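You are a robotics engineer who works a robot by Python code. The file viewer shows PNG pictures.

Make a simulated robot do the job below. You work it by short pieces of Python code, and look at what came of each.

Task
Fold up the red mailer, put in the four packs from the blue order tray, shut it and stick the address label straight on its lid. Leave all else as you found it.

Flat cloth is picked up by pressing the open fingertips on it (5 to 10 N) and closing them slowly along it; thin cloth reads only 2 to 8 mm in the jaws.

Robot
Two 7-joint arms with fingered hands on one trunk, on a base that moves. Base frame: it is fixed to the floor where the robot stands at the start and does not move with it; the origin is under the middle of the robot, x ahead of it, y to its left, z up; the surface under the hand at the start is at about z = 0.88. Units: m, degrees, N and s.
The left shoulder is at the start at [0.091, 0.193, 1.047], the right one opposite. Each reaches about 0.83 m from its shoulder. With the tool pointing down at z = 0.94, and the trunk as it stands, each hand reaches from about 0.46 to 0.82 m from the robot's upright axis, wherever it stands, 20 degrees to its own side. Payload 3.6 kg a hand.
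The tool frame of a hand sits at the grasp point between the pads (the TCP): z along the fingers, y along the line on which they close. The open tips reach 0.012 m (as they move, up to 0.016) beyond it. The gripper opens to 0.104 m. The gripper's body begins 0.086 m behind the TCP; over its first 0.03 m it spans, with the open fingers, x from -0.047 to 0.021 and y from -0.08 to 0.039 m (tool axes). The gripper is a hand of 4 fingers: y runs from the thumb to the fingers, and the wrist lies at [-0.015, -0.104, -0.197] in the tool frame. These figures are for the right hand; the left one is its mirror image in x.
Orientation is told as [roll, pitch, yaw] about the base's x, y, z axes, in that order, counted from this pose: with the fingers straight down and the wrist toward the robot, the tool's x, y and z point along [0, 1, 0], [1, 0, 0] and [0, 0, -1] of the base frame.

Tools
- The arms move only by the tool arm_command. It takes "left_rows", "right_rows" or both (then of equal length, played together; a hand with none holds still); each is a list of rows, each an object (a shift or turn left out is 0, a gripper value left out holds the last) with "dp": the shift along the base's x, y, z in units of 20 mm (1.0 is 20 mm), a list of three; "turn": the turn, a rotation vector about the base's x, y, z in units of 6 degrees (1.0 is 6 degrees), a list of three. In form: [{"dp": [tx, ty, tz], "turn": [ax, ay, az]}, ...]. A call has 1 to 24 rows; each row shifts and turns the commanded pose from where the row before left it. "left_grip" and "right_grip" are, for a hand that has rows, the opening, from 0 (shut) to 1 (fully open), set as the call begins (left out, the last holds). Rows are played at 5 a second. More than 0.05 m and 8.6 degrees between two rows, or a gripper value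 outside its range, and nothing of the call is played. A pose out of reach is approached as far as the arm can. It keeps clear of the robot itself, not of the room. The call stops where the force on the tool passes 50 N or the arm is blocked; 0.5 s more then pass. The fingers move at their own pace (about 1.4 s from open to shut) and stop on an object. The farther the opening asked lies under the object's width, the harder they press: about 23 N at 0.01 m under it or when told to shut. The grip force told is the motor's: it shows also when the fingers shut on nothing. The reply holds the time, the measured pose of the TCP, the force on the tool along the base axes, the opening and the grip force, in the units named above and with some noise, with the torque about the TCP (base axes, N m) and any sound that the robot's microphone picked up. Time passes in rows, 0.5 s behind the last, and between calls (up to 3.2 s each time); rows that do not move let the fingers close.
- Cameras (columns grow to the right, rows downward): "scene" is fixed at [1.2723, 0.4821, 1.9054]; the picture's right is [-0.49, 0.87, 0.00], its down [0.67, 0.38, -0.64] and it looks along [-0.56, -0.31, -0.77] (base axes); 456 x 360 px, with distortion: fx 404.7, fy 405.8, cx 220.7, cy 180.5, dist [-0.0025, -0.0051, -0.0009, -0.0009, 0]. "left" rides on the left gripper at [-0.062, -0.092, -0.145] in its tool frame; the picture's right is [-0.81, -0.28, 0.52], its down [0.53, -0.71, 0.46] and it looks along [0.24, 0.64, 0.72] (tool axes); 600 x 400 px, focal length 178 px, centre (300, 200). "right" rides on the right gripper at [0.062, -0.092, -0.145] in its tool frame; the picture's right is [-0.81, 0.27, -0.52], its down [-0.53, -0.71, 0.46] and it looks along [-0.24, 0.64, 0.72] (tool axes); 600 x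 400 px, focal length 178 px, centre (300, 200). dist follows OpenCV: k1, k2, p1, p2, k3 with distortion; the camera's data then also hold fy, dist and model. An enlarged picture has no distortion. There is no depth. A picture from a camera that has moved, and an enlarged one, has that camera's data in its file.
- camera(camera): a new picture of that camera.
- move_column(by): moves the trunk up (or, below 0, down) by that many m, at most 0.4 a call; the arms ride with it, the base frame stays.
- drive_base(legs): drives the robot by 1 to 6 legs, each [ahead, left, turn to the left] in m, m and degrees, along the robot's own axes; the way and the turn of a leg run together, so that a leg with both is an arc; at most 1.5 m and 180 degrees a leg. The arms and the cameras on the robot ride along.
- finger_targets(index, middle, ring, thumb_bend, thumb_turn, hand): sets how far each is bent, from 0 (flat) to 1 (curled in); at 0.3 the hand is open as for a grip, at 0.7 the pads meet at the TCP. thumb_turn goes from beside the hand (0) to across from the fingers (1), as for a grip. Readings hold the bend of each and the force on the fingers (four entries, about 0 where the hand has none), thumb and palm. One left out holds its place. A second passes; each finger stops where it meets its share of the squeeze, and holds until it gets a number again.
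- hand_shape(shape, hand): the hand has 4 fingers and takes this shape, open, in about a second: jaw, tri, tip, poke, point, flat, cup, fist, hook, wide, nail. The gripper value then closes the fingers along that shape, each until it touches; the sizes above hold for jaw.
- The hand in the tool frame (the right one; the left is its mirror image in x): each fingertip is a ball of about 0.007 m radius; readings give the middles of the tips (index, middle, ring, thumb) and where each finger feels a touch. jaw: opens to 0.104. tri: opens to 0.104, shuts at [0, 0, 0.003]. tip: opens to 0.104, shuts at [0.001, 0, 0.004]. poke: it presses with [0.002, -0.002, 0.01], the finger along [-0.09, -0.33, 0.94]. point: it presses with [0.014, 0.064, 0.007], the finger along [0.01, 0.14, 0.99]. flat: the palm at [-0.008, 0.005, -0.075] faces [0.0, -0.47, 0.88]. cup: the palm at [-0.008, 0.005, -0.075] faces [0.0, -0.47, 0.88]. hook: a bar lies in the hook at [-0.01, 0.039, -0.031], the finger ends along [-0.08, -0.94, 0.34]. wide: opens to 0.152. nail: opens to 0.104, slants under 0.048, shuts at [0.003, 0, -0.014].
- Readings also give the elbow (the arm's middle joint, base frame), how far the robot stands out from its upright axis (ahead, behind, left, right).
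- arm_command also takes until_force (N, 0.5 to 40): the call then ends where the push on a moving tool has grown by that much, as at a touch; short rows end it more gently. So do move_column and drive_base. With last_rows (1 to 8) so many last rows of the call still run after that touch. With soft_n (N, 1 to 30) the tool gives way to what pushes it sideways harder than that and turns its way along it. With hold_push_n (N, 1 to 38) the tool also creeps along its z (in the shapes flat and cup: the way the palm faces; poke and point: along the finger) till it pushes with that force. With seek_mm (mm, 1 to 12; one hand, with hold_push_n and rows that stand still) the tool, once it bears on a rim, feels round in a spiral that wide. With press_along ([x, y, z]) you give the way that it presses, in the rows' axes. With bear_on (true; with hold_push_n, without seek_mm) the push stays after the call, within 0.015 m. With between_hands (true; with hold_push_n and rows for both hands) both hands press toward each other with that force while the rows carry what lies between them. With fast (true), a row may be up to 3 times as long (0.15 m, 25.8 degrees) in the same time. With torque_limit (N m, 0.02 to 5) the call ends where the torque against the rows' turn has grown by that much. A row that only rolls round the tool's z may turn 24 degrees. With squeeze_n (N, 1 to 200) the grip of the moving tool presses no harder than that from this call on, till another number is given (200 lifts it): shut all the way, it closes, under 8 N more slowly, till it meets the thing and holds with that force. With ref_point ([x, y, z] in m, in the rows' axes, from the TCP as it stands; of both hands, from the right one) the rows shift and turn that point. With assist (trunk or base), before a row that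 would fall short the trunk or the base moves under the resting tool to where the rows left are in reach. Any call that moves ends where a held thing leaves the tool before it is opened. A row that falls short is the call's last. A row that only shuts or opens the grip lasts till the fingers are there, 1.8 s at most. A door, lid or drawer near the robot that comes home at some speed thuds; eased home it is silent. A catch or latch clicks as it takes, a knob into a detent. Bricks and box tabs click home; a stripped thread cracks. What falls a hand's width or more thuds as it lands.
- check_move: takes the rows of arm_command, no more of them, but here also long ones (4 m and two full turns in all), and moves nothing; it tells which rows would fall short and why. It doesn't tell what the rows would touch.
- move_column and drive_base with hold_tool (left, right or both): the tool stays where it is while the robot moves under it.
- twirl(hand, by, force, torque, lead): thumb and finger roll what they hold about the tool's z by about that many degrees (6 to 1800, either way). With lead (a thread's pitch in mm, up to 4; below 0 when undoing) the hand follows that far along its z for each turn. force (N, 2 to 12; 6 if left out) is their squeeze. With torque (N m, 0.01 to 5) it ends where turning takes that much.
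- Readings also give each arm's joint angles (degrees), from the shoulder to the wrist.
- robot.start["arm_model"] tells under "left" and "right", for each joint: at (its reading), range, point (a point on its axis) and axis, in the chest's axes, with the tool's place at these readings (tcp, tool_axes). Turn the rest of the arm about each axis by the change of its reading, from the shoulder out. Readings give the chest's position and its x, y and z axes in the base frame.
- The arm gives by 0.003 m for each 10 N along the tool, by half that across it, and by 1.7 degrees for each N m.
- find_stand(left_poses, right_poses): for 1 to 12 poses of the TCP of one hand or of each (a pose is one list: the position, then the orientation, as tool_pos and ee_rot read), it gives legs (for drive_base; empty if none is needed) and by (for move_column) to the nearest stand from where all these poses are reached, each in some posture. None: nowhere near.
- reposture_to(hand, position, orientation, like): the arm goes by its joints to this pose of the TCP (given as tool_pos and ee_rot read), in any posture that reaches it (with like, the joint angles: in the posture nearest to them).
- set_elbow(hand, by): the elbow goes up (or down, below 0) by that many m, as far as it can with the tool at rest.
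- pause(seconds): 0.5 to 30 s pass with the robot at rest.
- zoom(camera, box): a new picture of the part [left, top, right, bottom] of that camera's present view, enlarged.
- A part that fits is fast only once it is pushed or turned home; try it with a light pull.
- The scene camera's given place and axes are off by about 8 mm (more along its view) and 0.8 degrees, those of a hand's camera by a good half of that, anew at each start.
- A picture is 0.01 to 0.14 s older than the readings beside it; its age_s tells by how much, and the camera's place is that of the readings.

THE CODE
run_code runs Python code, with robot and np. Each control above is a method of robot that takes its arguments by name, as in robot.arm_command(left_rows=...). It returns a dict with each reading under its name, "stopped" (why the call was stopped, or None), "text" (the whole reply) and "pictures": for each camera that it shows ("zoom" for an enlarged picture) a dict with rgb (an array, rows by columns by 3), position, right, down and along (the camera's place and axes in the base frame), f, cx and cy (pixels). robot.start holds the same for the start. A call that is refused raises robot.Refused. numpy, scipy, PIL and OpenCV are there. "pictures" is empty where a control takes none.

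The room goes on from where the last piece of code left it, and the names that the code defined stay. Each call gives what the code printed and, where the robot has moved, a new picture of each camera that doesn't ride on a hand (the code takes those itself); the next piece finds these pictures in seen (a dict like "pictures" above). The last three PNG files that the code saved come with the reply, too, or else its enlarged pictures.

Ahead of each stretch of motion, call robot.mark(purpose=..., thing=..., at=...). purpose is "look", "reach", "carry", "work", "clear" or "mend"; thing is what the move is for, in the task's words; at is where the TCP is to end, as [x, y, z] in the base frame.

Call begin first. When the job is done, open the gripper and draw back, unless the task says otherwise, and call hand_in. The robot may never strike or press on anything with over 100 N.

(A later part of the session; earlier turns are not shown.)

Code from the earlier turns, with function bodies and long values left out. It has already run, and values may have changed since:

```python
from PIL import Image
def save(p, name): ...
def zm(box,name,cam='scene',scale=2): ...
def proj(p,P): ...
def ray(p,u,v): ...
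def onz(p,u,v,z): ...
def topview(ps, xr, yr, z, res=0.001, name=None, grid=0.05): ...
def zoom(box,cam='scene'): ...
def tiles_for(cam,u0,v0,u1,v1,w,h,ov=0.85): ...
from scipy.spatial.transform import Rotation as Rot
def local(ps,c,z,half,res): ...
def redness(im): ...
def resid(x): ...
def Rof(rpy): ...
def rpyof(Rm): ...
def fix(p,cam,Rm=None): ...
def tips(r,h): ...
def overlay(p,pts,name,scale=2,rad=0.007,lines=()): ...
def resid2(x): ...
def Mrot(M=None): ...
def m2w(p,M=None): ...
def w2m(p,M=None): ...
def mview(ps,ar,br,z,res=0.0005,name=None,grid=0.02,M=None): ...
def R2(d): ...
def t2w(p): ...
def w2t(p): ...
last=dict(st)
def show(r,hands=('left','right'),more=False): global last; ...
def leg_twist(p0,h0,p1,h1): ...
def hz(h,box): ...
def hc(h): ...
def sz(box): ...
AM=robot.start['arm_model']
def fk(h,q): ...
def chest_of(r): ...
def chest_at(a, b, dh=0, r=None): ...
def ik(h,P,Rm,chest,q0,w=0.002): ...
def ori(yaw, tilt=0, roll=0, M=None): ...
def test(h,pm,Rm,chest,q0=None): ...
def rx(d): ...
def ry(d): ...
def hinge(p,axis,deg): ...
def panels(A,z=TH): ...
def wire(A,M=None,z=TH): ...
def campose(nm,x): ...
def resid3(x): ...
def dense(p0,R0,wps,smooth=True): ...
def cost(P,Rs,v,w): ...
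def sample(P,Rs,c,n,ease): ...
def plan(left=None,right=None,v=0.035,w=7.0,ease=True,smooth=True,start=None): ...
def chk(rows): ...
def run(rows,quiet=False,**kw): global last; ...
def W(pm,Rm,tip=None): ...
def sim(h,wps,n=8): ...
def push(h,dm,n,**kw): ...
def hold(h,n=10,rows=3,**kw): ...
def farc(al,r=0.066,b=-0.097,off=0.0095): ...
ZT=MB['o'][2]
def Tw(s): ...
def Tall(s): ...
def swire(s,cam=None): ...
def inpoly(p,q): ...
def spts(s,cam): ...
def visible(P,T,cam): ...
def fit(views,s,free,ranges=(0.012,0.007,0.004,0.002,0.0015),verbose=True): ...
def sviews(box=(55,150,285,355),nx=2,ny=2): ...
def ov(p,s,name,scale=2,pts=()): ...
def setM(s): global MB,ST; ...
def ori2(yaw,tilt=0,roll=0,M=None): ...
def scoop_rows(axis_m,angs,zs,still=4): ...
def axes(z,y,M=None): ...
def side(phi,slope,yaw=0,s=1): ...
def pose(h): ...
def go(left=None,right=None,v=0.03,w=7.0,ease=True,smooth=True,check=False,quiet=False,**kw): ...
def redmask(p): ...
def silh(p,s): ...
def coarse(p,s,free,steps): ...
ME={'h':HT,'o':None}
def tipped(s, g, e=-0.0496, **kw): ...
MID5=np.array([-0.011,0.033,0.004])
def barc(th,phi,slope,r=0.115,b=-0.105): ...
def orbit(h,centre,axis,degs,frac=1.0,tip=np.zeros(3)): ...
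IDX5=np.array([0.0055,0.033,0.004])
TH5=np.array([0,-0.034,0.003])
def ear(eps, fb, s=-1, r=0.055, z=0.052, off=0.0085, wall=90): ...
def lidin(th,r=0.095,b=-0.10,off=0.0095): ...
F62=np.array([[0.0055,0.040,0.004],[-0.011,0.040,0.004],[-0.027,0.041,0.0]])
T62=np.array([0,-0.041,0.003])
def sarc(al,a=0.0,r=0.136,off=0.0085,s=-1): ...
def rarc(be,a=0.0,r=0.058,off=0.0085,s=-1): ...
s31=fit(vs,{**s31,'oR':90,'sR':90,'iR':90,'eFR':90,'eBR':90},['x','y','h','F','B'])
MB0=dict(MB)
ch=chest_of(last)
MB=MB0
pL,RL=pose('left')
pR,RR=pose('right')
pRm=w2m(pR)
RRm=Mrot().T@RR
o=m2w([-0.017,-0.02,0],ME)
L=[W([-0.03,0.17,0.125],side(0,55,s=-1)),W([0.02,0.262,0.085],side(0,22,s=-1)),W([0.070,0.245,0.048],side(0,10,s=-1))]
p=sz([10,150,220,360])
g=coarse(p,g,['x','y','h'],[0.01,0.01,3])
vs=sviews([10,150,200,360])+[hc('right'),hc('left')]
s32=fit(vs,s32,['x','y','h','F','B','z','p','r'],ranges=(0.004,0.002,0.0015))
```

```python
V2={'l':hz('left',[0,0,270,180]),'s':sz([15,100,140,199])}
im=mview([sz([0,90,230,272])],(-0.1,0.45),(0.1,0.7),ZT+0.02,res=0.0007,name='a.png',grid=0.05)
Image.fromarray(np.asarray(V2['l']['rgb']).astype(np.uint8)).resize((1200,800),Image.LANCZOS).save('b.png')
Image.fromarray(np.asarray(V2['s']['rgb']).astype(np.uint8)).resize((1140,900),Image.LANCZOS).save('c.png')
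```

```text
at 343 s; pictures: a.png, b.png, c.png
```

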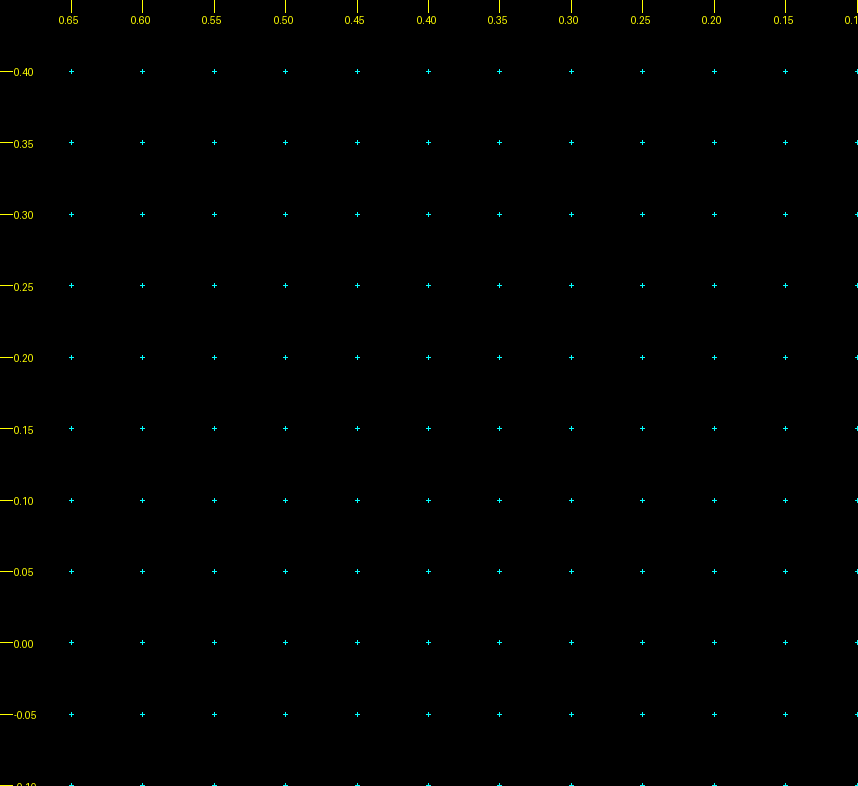

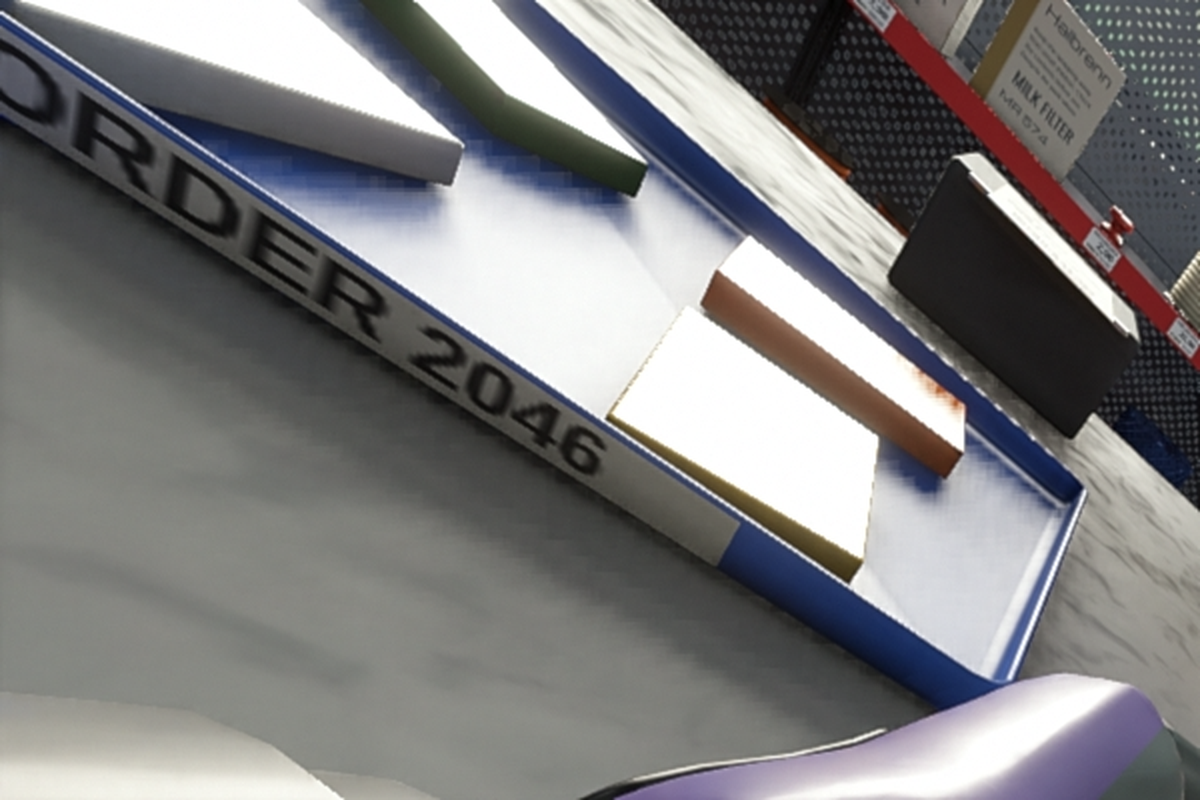

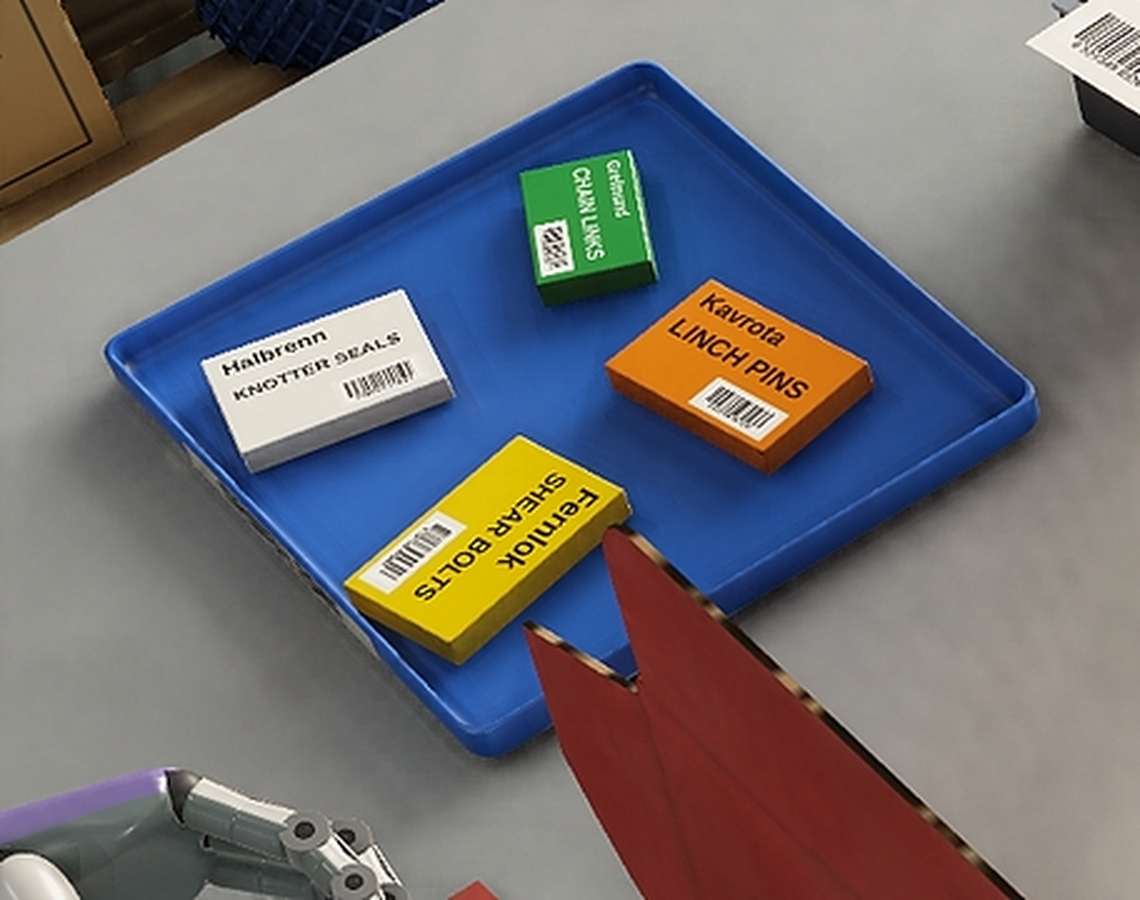

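```python
print(V2['l']['rgb'].shape,V2['s']['rgb'].shape)
def px(p,uv,Wd):  # pixel of an enlarged copy of width Wd -> pixel of p
    k=p['rgb'].shape[1]/Wd; return ((uv[0]+0.5)*k-0.5,(uv[1]+0.5)*k-0.5)
def rayd(p,uv):
    d=np.asarray(p['along'])+np.asarray(p['right'])*(uv[0]-p['cx'])/p['f']+np.asarray(p['down'])*(uv[1]-p['cy'])/p['f']; return np.asarray(p['position'],float),d/np.linalg.norm(d)
def tri(obs):
    A=np.zeros((3,3)); b=np.zeros(3); rs=[rayd(p,uv) for p,uv in obs]
    for o,d in rs: Q=np.eye(3)-np.outer(d,d); A+=Q; b+=Q@o
    X=np.linalg.solve(A,b); return X,[round(float(np.linalg.norm((np.eye(3)-np.outer(d,d))@(X-o))),4) for o,d in rs]
def atz(p,uv,z):
    o,d=rayd(p,uv); return o+d*(ZT+z-o[2])/d[2]
S=lambda uv:(V2['s'],px(V2['s'],uv,1140)); Lf=lambda uv:(V2['l'],px(V2['l'],uv,1200))
for nm,a,b in [('tray far-right',(1033,392),(1086,488)),('orange A',(606,365),(717,270)),('orange B',(769,451),(963,452)),('orange C',(712,279),(750,236)),('orange D',(868,362),(966,404)),
  ('yellow A',(344,582),(608,415)),('yellow B',(453,643),(862,560)),('yellow C',(625,488),(879,434)),('yellow D',(520,434),(689,307)),('white A',(449,378),(464,145)),('green A',(651,259),(648,165)),('green B',(538,287),(503,92))]:
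    X,e=tri([S(a),Lf(b)]); print(nm,X.round(4),w2m(X).round(4),e)
for uv in [(478,740),(105,350),(645,62),(1033,392)]: print(w2m(atz(*S(uv),0.02)).round(3))
```

```text
(400, 600, 3) (360, 456, 3)
tray far-right [ 0.5423 -0.2913  0.8977] [0.3512 0.3361 0.0171] [0.0009, 0.0009]
orange A [ 0.609  -0.4469  0.8975] [0.2424 0.4658 0.017 ] [0.0002, 0.0002]
orange B [ 0.6144 -0.3625  0.8969] [0.2616 0.3834 0.0163] [0.0004, 0.0004]
orange C [ 0.5518 -0.4419  0.8979] [0.2986 0.4775 0.0173] [0.0003, 0.0003]
orange D [ 0.5594 -0.3581  0.8985] [0.3155 0.3951 0.0179] [0.0001, 0.0001]
yellow A [ 0.7434 -0.4552  0.8978] [0.1113 0.435  0.0173] [0.0004, 0.0004]
yellow B [ 0.7459 -0.4007  0.8974] [0.1246 0.3821 0.0168] [0.0005, 0.0005]
yellow C [ 0.6568 -0.3962  0.8985] [0.2113 0.4035 0.0179] [0.0002, 0.0002]
yellow D [ 0.6542 -0.4499  0.8979] [0.1983 0.4557 0.0173] [0.0005, 0.0005]
white A [ 0.6421 -0.4981  0.8953] [0.196  0.5053 0.0148] [0.0002, 0.0002]
green A [ 0.5535 -0.4719  0.8965] [0.2883 0.5058 0.0159] [0.0004, 0.0004]
green B [ 0.587  -0.5016  0.8964] [0.2477 0.5245 0.0158] [0.0003, 0.0003]
[0.106 0.332 0.02 ]
[0.107 0.607 0.02 ]
[0.351 0.607 0.02 ]
[0.35  0.335 0.02 ]
at 343 s; pictures: none, as the robot has not moved
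```

```python
mx=np.array([-1,1,1.]); IDX5L=IDX5*mx; TH5L=TH5*mx; MID5L=MID5*mx; F62L=F62*mx; T62L=T62*mx
Rl=side(0,10,yaw=10.8,s=-1); print(np.degrees(Rot.from_matrix(Rl@pose('left')[1].T).magnitude()))
w=[W([0.068,0.232,0.053],Rl,IDX5L),W([0.102,0.216,0.053],Rl,IDX5L),W([0.100,0.182,0.052],Rl,IDX5L)]
robot.mark(purpose='reach',thing='back-left ear of the red mailer',at=w[-1][0].tolist())
r=go(left=w,v=0.022,check=True)
piv=m2w([-0.008,-0.123,0]); Rz=Rot.from_euler('z',10.8,degrees=True).as_matrix(); o=piv+Rz@(MB['o']-piv)
s33={**s32,'x':o[0],'y':o[1],'h':s32['h']+10.8,'z':0,'p':0,'r':0}; setM(s33); print(w2m(o,ME))
w=[W(ear(9,+1,s=+1,wall=86),side(0,10,s=-1),IDX5L)]
robot.mark(purpose='work',thing='back-left ear, swinging the red mailer round',at=w[-1][0].tolist())
r=go(left=w,v=0.012,check=True,until_force=5); show(r,['right'])
p=sz([10,150,220,360]); g=coarse(p,{**s33,'eBL':9},['x','y','h'],[0.005,0.005,2])
vs=sviews([10,150,200,360])+[hc('right'),hc('left')]
s33=fit(vs,g,['x','y','h','F','B','eBL'])
ov(sz([10,170,220,360]),s33,'a.png',scale=2); ov(vs[-1],s33,'c.png')
setM(s33); print(w2m(MB['o'],ME)); print([w2m(m2w([-0.046,bb,0],ME)).round(3) for bb in (-0.13,0,0.27,)])
```

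```text
2.1878400403120186
t=345.2 stop=None
 left M[0.0666 0.1824 0.0456] rpy[-79.9  -1.9 173.5] F[-0.3 -0.2 -0.1] w0.0513 ff[0.0, 0.0, 0.0, 0.0, 0.0, 0.1] j[ 40  13  13  66  90 -62  -5] el[-0.34  0.26  0.1 ]
  left joints allow a turn about the tool's z of: [40.0, -110.0]
[-0.01644904 -0.01880953  0.        ]
t=348.6 stop=None
 left M[0.0523 0.1823 0.0472] rpy[-79.7  -0.3 173.9] F[ 0.2  0.5 -0.4] w0.0516 ff[0.7, 0.0, 0.1, 0.0, 0.0, 0.1] j[ 26  14  16  85  90 -62   4] el[-0.34  0.33  0.07]
  left joints allow a turn about the tool's z of: [70.0, -150.0]
t=348.6 stop=None
 right M[-0.0106 -0.1357  0.0285] rpy[  0.   -7.9 -95.4] F[-0.3 -0.9 -0.2] w0.0069 ff[5.3, 9.9, 4.7, 0.0, 19.8, 0.0] j[ 60  26 -24  72  81 -96 -78] el[-0.28 -0.27  0.17]
  left joints allow a turn about the tool's z of: [70.0, -150.0]
fit: {'x': 0.9977, 'y': -0.0766, 'h': 174.1, 'F': 87.3, 'B': 85.6, 'eBL': 8.7}
  inliers {'F': '69/86', 'base': '29/67', 'dL': '101/127', 'dR': '54/84', 'eBL': '70/86', 'eBR': '5/18', 'eFL': '3/16', 'eFR': '18/29', 'iL': '52/76', 'iR': '15/41', 'oL': '17/17', 'oR': '67/95', 'tuck': '166/174'}
[-0.01613733 -0.01909637  0.        ]
[array([-0.046, -0.105,  0.   ]), array([-0.027,  0.023,  0.   ]), array([0.012, 0.29 , 0.   ])]
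at 349 s; pictures: scene, a.png, c.png
```

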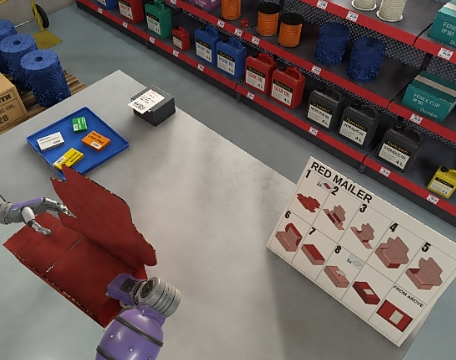

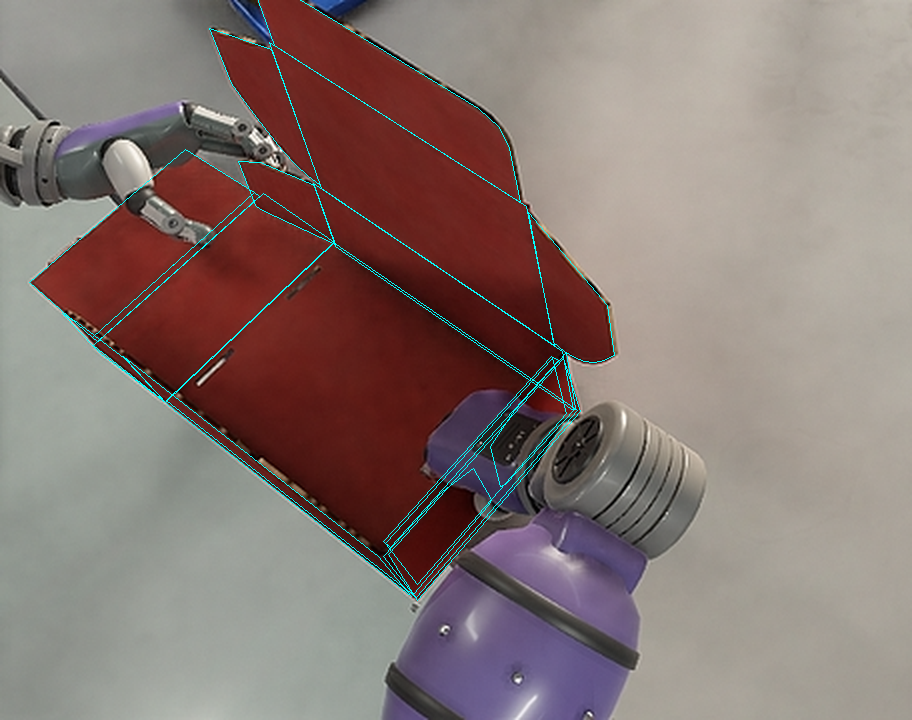

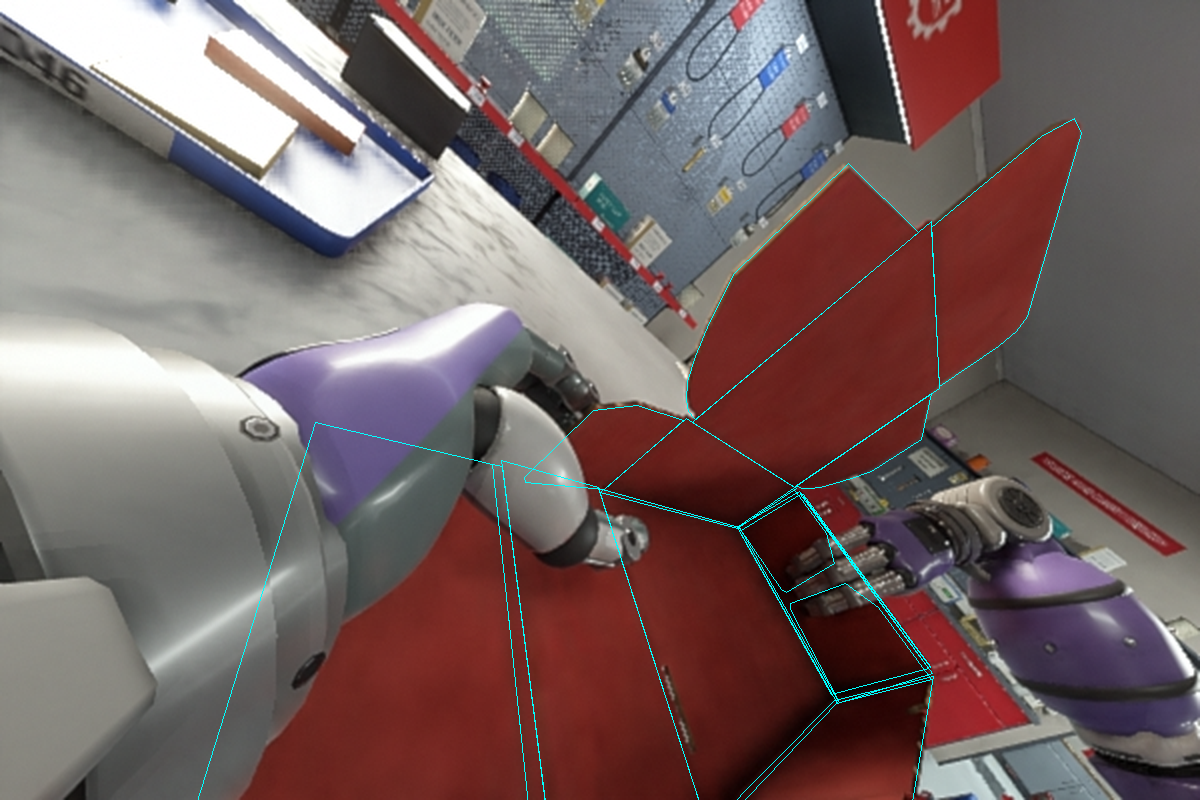

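```python
tg=W([0.008,-0.110,0.017],ori(90,0))
robot.mark(purpose='reach',thing='floor of the red mailer, to hold it down',at=tg[0].tolist())
rows=plan(right=[tg],v=0.012,w=3); rows['right_rows']=[{}]*2+rows['right_rows']
r=run(rows,right_grip=1.0,until_force=4)
print(w2m(tips(r,'right')).round(4))
Image.fromarray(np.asarray(hz('left',[350,220,500,370])['rgb']).astype(np.uint8)).resize((1000,1000),Image.LANCZOS).save('a.png')
r=hold('right',18,5); print(w2m(tips(r,'right')).round(4),r['right_touch'])
```

```text
t=352.7 stop=None
 right M[ 0.0083 -0.1107  0.0177] rpy[  0.4   0.  -95.9] F[0.4 0.8 0.2] w0.1011 ff[0.0, 0.0, 0.0, 0.1, 0.0, 0.0] j[ 64  21 -30  71  73 -94 -74] el[-0.26 -0.25  0.17]
  right joints allow a turn about the tool's z of: [190.0, -100.0]
[[ 0.002  -0.0537  0.0147]
 [ 0.0197 -0.0516  0.0134]
 [ 0.0354 -0.0502  0.0178]
 [ 0.0088 -0.1702  0.0155]]
t=354.2 stop=None
 right M[ 0.0112 -0.1117  0.011 ] rpy[ -0.6  -2.  -95.9] F[-0.6 -4.8 16.3] w0.1016 ff[0.1, 16.1, 0.0, 0.0, 0.2, 0.0] j[ 63  21 -30  69  74 -93 -76] el[-0.26 -0.25  0.17]
  right joints allow a turn about the tool's z of: [190.0, -70.0]
[[ 0.005  -0.0546  0.0099]
 [ 0.0223 -0.0522  0.0103]
 [ 0.0383 -0.0513  0.0137]
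 [ 0.0117 -0.1711  0.0068]] [None, [-0.0079, 0.0624, 0.0109], None, None]
at 354 s; pictures: scene, a.png
```

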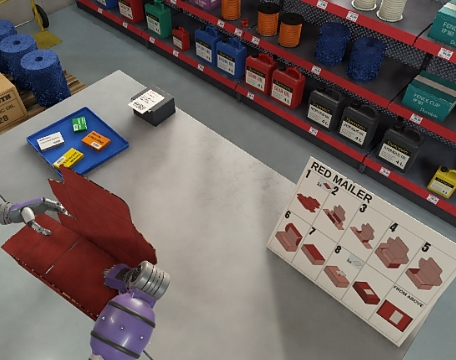

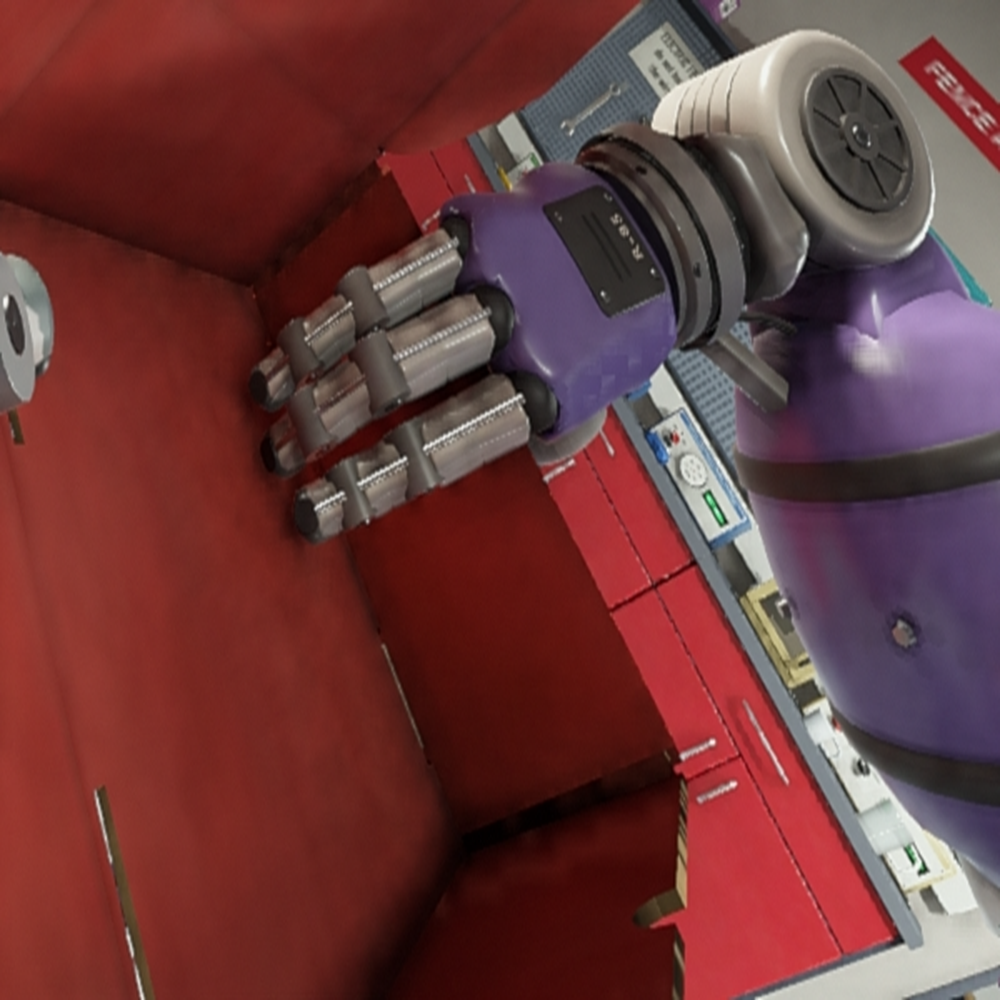

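```python
p=hz('left',[375,270,465,360]); 
vs=sviews([10,150,200,360])+[hc('right'),hc('left')]
s34=fit(vs,s33,['x','y','h','F','B','eBL'])
ov(p,s34,'a.png',scale=2,pts=[m2w([aa,-0.119,0.0028]) for aa in ()])
Image.fromarray(np.asarray(p['rgb']).astype(np.uint8)).resize((1200,int(1200*p['rgb'].shape[0]/p['rgb'].shape[1])),Image.LANCZOS).save('b.png')
setM(s34)
Rl=side(0,10,s=-1)
be=[W(ear(e,+1,s=+1,z=0.050,wall=88),Rl,IDX5L) for e in (25,45,70,95,112,124)]
for w_ in be: print(w2m(w_[0]).round(3),'index',w2m(w_[0]+w_[1]@IDX5L).round(3),'thumb',w2m(w_[0]+w_[1]@TH5L).round(3),'ring',w2m(w_[0]+w_[1]@[0.0274,0.033,0]).round(3))
print(last['right_finger forces'])
```

```text
fit: {'x': 0.9995, 'y': -0.0762, 'h': 175.3, 'F': 86.4, 'B': 85.8, 'eBL': 4.8}
  inliers {'F': '54/81', 'base': '28/61', 'dL': '94/127', 'dR': '59/73', 'eBL': '77/102', 'eBR': '0/5', 'eFL': '26/40', 'eFR': '13/35', 'iL': '74/79', 'iR': '16/30', 'oL': '18/26', 'oR': '20/44', 'tuck': '154/157'}
[0.035 0.181 0.045] index [0.068 0.176 0.05 ] thumb [0.001 0.178 0.045] ring [0.068 0.186 0.018]
[0.018 0.173 0.045] index [0.051 0.168 0.05 ] thumb [-0.016  0.17   0.045] ring [0.051 0.177 0.018]
[0.002 0.154 0.045] index [0.035 0.15  0.05 ] thumb [-0.032  0.152  0.045] ring [0.035 0.159 0.018]
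[-0.005  0.131  0.045] index [0.028 0.126 0.05 ] thumb [-0.039  0.128  0.045] ring [0.028 0.136 0.018]
[-0.004  0.115  0.045] index [0.029 0.11  0.05 ] thumb [-0.038  0.112  0.045] ring [0.029 0.12  0.018]
[0.    0.104 0.045] index [0.033 0.099 0.05 ] thumb [-0.034  0.101  0.045] ring [0.033 0.109 0.018]
[0.1, 16.1, 0.0, 0.0, 0.2, 0.0]
at 354 s; pictures: a.png, b.png
```

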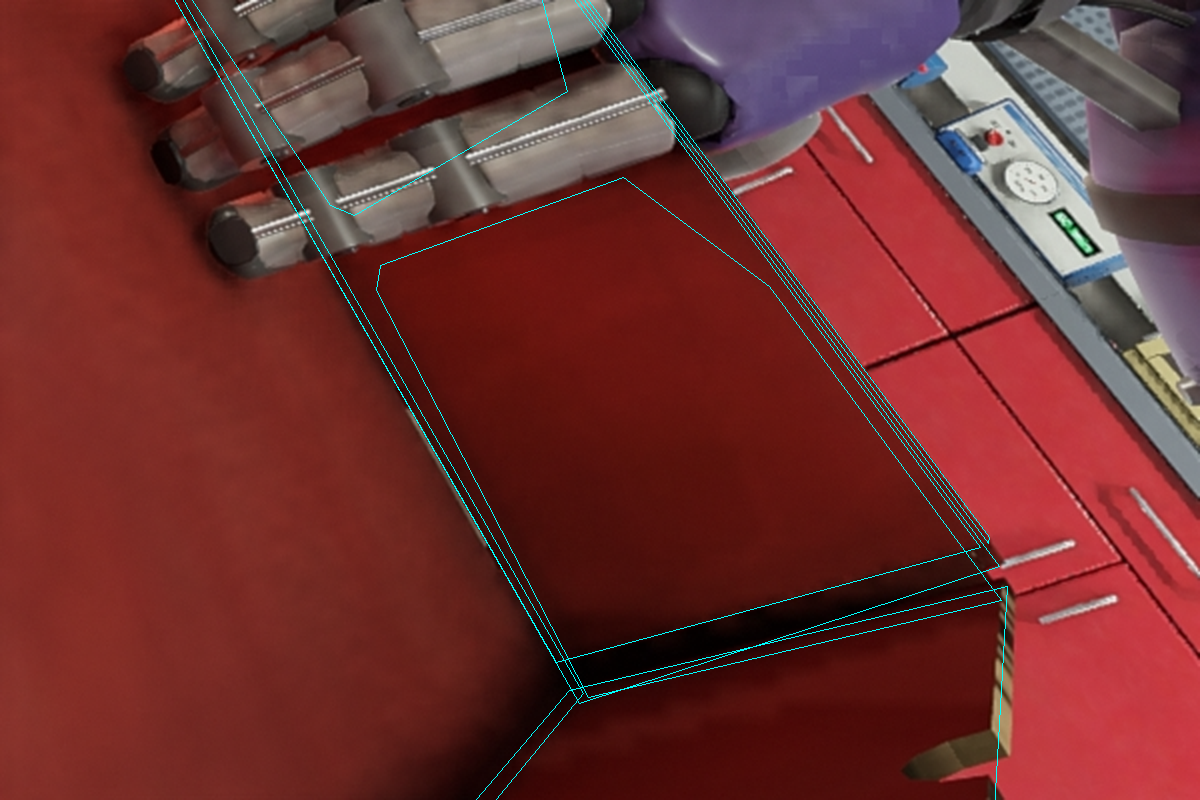

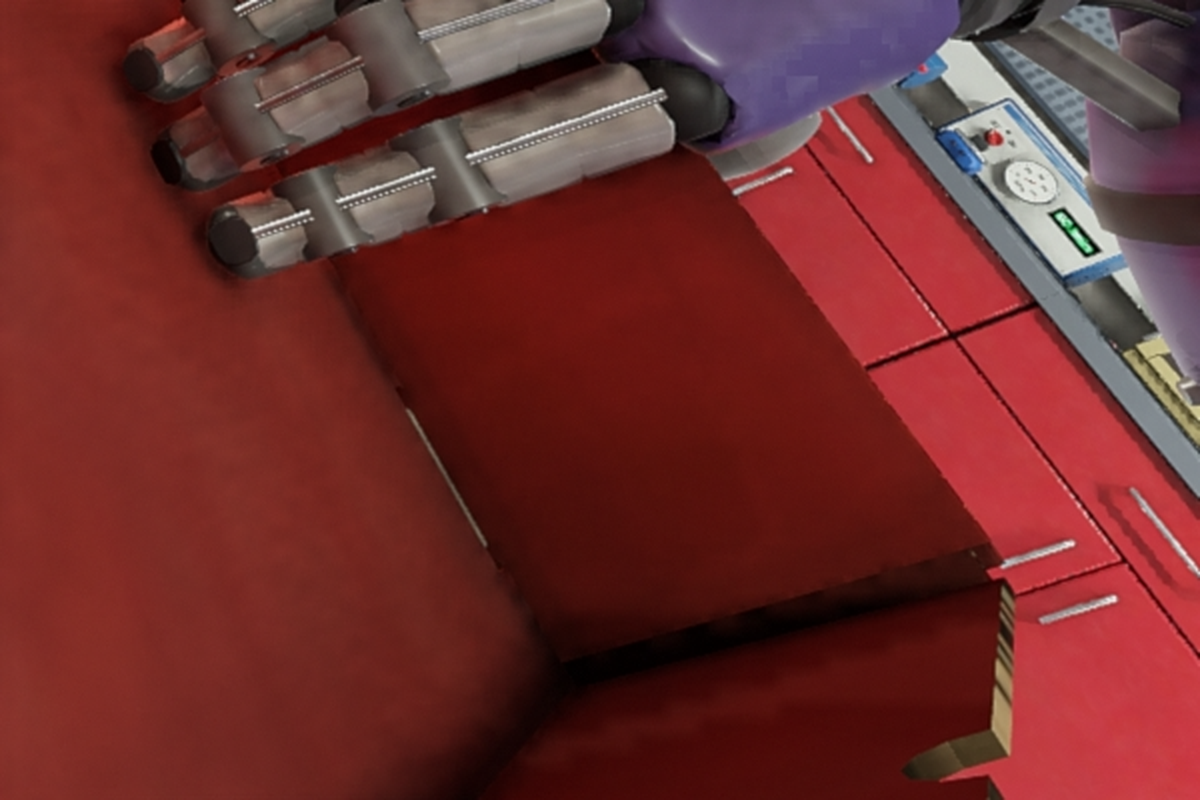

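```python
robot.mark(purpose='work',thing='back-left ear of the red mailer',at=be[-1][0].tolist())
r=go(left=be,v=0.02,check=True,until_force=4.5); show(r,['right'])
if not r['stopped']: show(robot.pause(seconds=1.0),['left'])
vs=sviews([10,150,200,360])+[hc('right'),hc('left')]
s35=fit(vs,{**s34,'eBL':122},['x','y','h','F','B','eBL'])
ov(sz([10,170,220,360]),s35,'a.png',scale=2); ov(vs[-1],s35,'c.png'); ov(vs[-2],s35,'b.png')
```

```text
t=360.0 stop=None
 left M[-0.0002  0.1035  0.0441] rpy[-80.3   0.4 175.4] F[-0.2  0.6  0.8] w0.0516 ff[0.9, 0.0, 0.1, 0.0, 0.0, 0.0] j[ 14  13   3 101  86 -45  11] el[-0.39  0.34  0.06]
  left joints allow a turn about the tool's z of: [120.0, -180.0]
t=360.0 stop=None
 right M[ 0.0104 -0.1113  0.0113] rpy[ -0.6  -2.2 -95.8] F[-2.3 -4.4 18.2] w0.1029 ff[0.0, 18.5, 0.0, 0.0, 0.1, 0.1] j[ 63  21 -29  69  74 -93 -76] el[-0.27 -0.24  0.17]
  left joints allow a turn about the tool's z of: [120.0, -180.0]
t=361.0 stop=None
 left M[0.0013 0.1033 0.0457] rpy[-80.3   0.3 175.5] F[-0.1  1.2  0.3] w0.0521 ff[0.9, 0.2, 0.0, 0.0, 0.0, 0.0] j[ 14  13   3 101  86 -45  11] el[-0.39  0.34  0.06]
fit: {'x': 0.9997, 'y': -0.076, 'h': 175.3, 'F': 86.0, 'B': 86.9, 'eBL': 122.6}
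  inliers {'F': '43/43', 'base': '28/42', 'dL': '102/116', 'dR': '41/70', 'eBL': '47/81', 'eBR': '1/8', 'eFL': '9/29', 'eFR': '17/25', 'iL': '42/64', 'iR': '10/22', 'oL': '32/33', 'oR': '28/39', 'tuck': '133/142'}
at 361 s; pictures: scene, a.png, c.png, b.png
```

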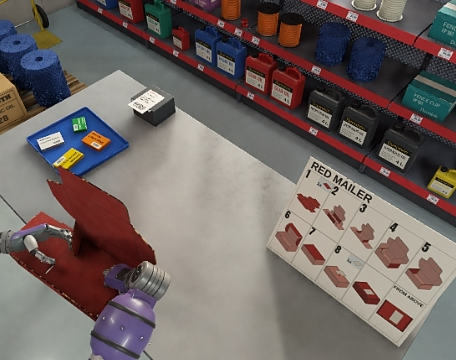

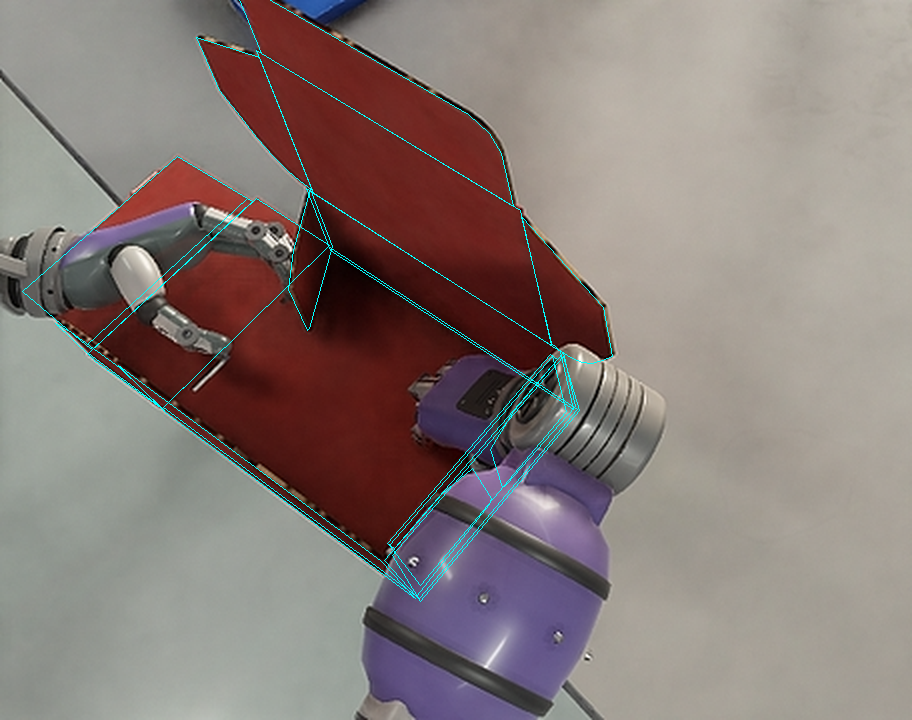

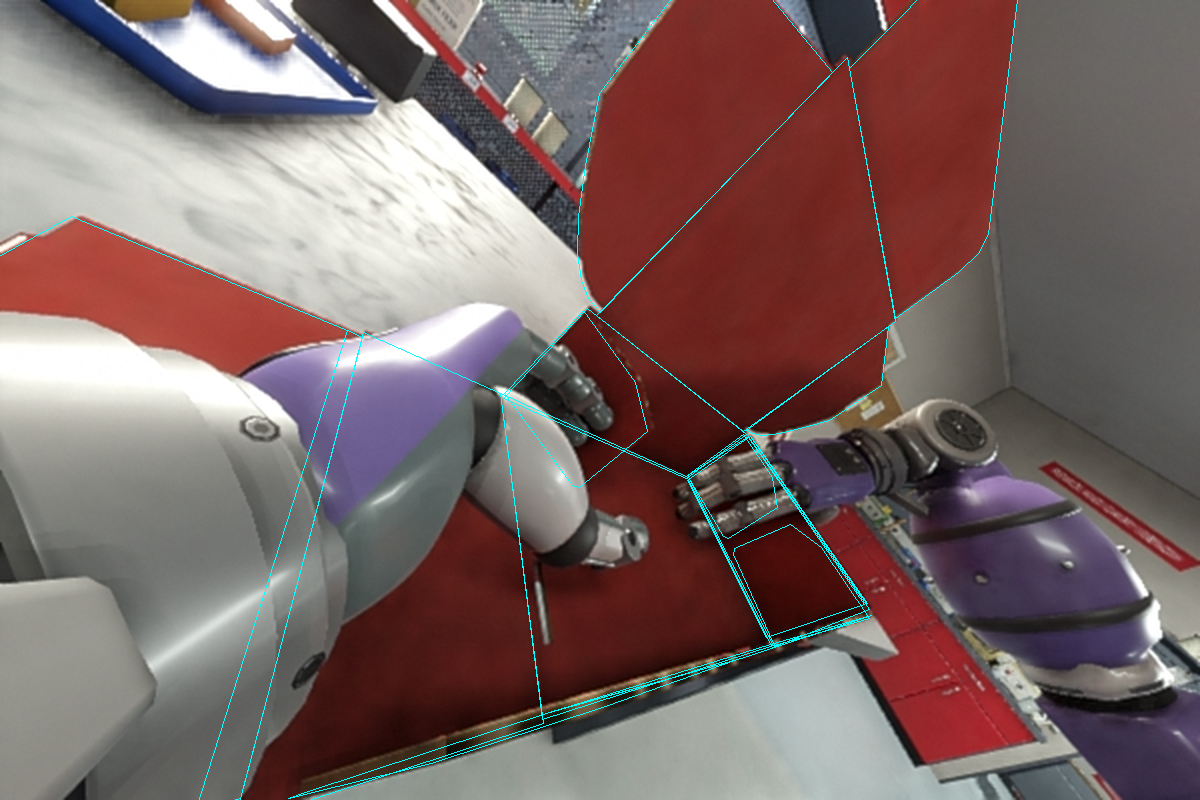

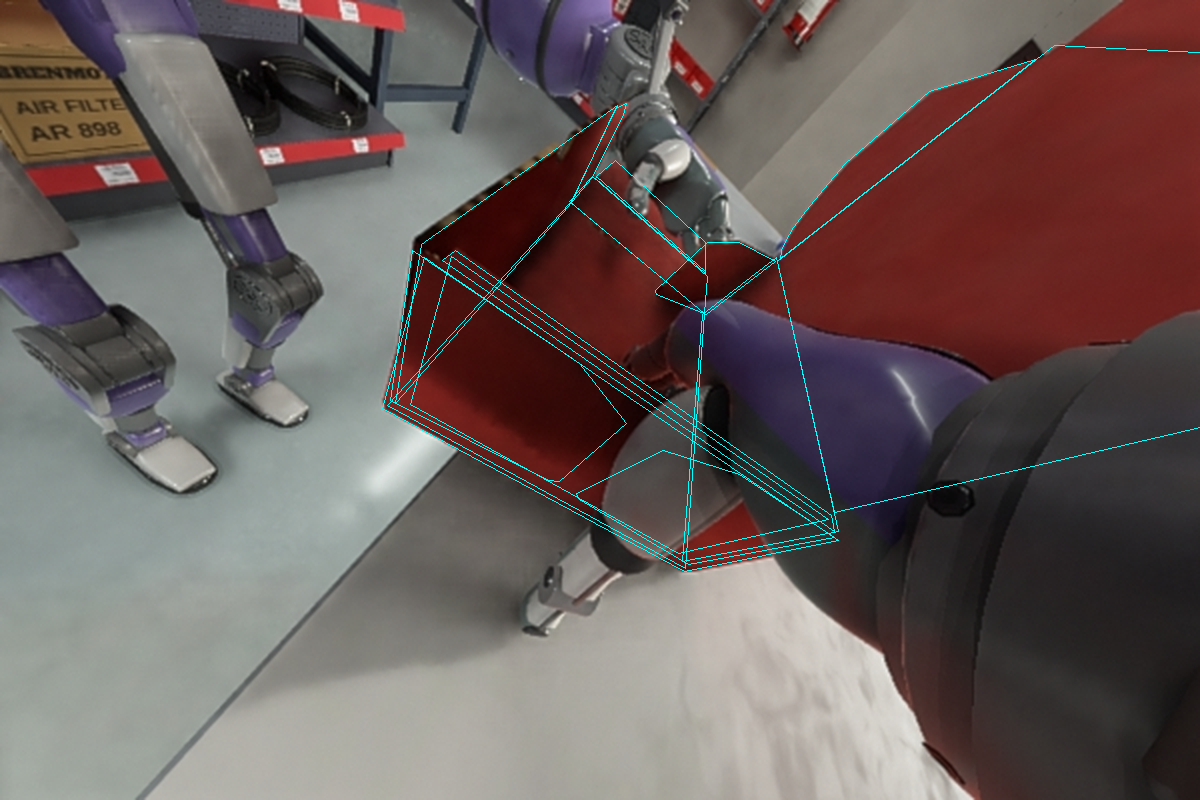

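```python
setM(s35)
ap=[W([-0.006,0.17,0.045],Rl),W([-0.022,0.221,0.046],Rl),W([-0.098,0.218,0.045],Rl,TH5L),W([-0.099,0.182,0.044],Rl,TH5L)]
robot.mark(purpose='reach',thing='front-left ear of the red mailer',at=ap[-1][0].tolist())
r=go(left=ap,v=0.022,check=True)
g=fit(sviews([10,150,200,360])+[hc('right'),hc('left')],{**s35,'eBL':90},['x','y','h','F','B','eBL','eFL'])
assert abs(g['h']-s35['h'])<1.5 and abs(g['eFL'])<8
fe=[W(ear(e,-1,s=+1,z=0.044,wall=88),Rl,TH5L) for e in (0,25,45,70,95,112,124)]
robot.mark(purpose='work',thing='front-left ear of the red mailer',at=fe[-1][0].tolist())
r=go(left=fe,v=0.02,check=True,until_force=4.5); show(r,['right'])
vs=sviews([10,150,200,360])+[hc('right'),hc('left')]
s36=fit(vs,{**g,'eBL':120,'eFL':122},['x','y','h','F','B','eBL','eFL'])
ov(sz([10,170,220,360]),s36,'a.png',scale=2); ov(vs[-1],s36,'c.png'); ov(vs[-2],s36,'b.png')
```

```text
t=363.7 stop=None
 left M[-0.0647  0.1846  0.0441] rpy[-79.8  -0.2 175.1] F[ 0.6 -0.1  0.8] w0.0521 ff[0.0, 0.0, 0.0, 0.0, 0.0, 0.0] j[  0  17  15 108  99 -52   2] el[-0.46  0.38  0.08]
  left joints allow a turn about the tool's z of: [160.0, -200.0]
fit: {'x': 0.9993, 'y': -0.0764, 'h': 175.3, 'F': 87.0, 'B': 86.0, 'eBL': 88.7, 'eFL': 1.0}
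  inliers {'F': '73/84', 'base': '28/48', 'dL': '69/128', 'dR': '44/74', 'eBL': '75/94', 'eBR': '4/12', 'eFL': '34/48', 'eFR': '10/21', 'iL': '59/75', 'iR': '2/4', 'oL': '21/21', 'oR': '19/32', 'tuck': '142/156'}
t=369.3 stop=None
 left M[0.0016 0.1037 0.0447] rpy[-8.010e+01  1.000e-01  1.755e+02] F[0.1 1.6 0.2] w0.0516 ff[0.7, 0.0, 0.0, 0.1, 1.0, 0.0] j[ 14  13   3 101  86 -45  10] el[-0.39  0.34  0.06]
  left joints allow a turn about the tool's z of: [120.0, -180.0]
t=369.3 stop=None
 right M[ 0.0092 -0.1101  0.0116] rpy[ -0.6  -2.4 -95.8] F[-3.2 -5.  19.1] w0.1031 ff[0.0, 18.9, 0.0, 0.1, 0.1, 0.1] j[ 63  21 -29  69  74 -93 -76] el[-0.26 -0.25  0.17]
  left joints allow a turn about the tool's z of: [120.0, -180.0]
fit: {'x': 0.9989, 'y': -0.0764, 'h': 175.4, 'F': 86.0, 'B': 85.9, 'eBL': 121.4, 'eFL': 123.1}
  inliers {'F': '37/40', 'base': '11/25', 'dL': '109/115', 'dR': '31/75', 'eBL': '59/85', 'eBR': '3/12', 'eFL': '67/88', 'eFR': '20/37', 'iL': '46/49', 'iR': '19/27', 'oL': '23/38', 'oR': '21/39', 'tuck': '134/142'}
at 369 s; pictures: scene, a.png, c.png, b.png
```

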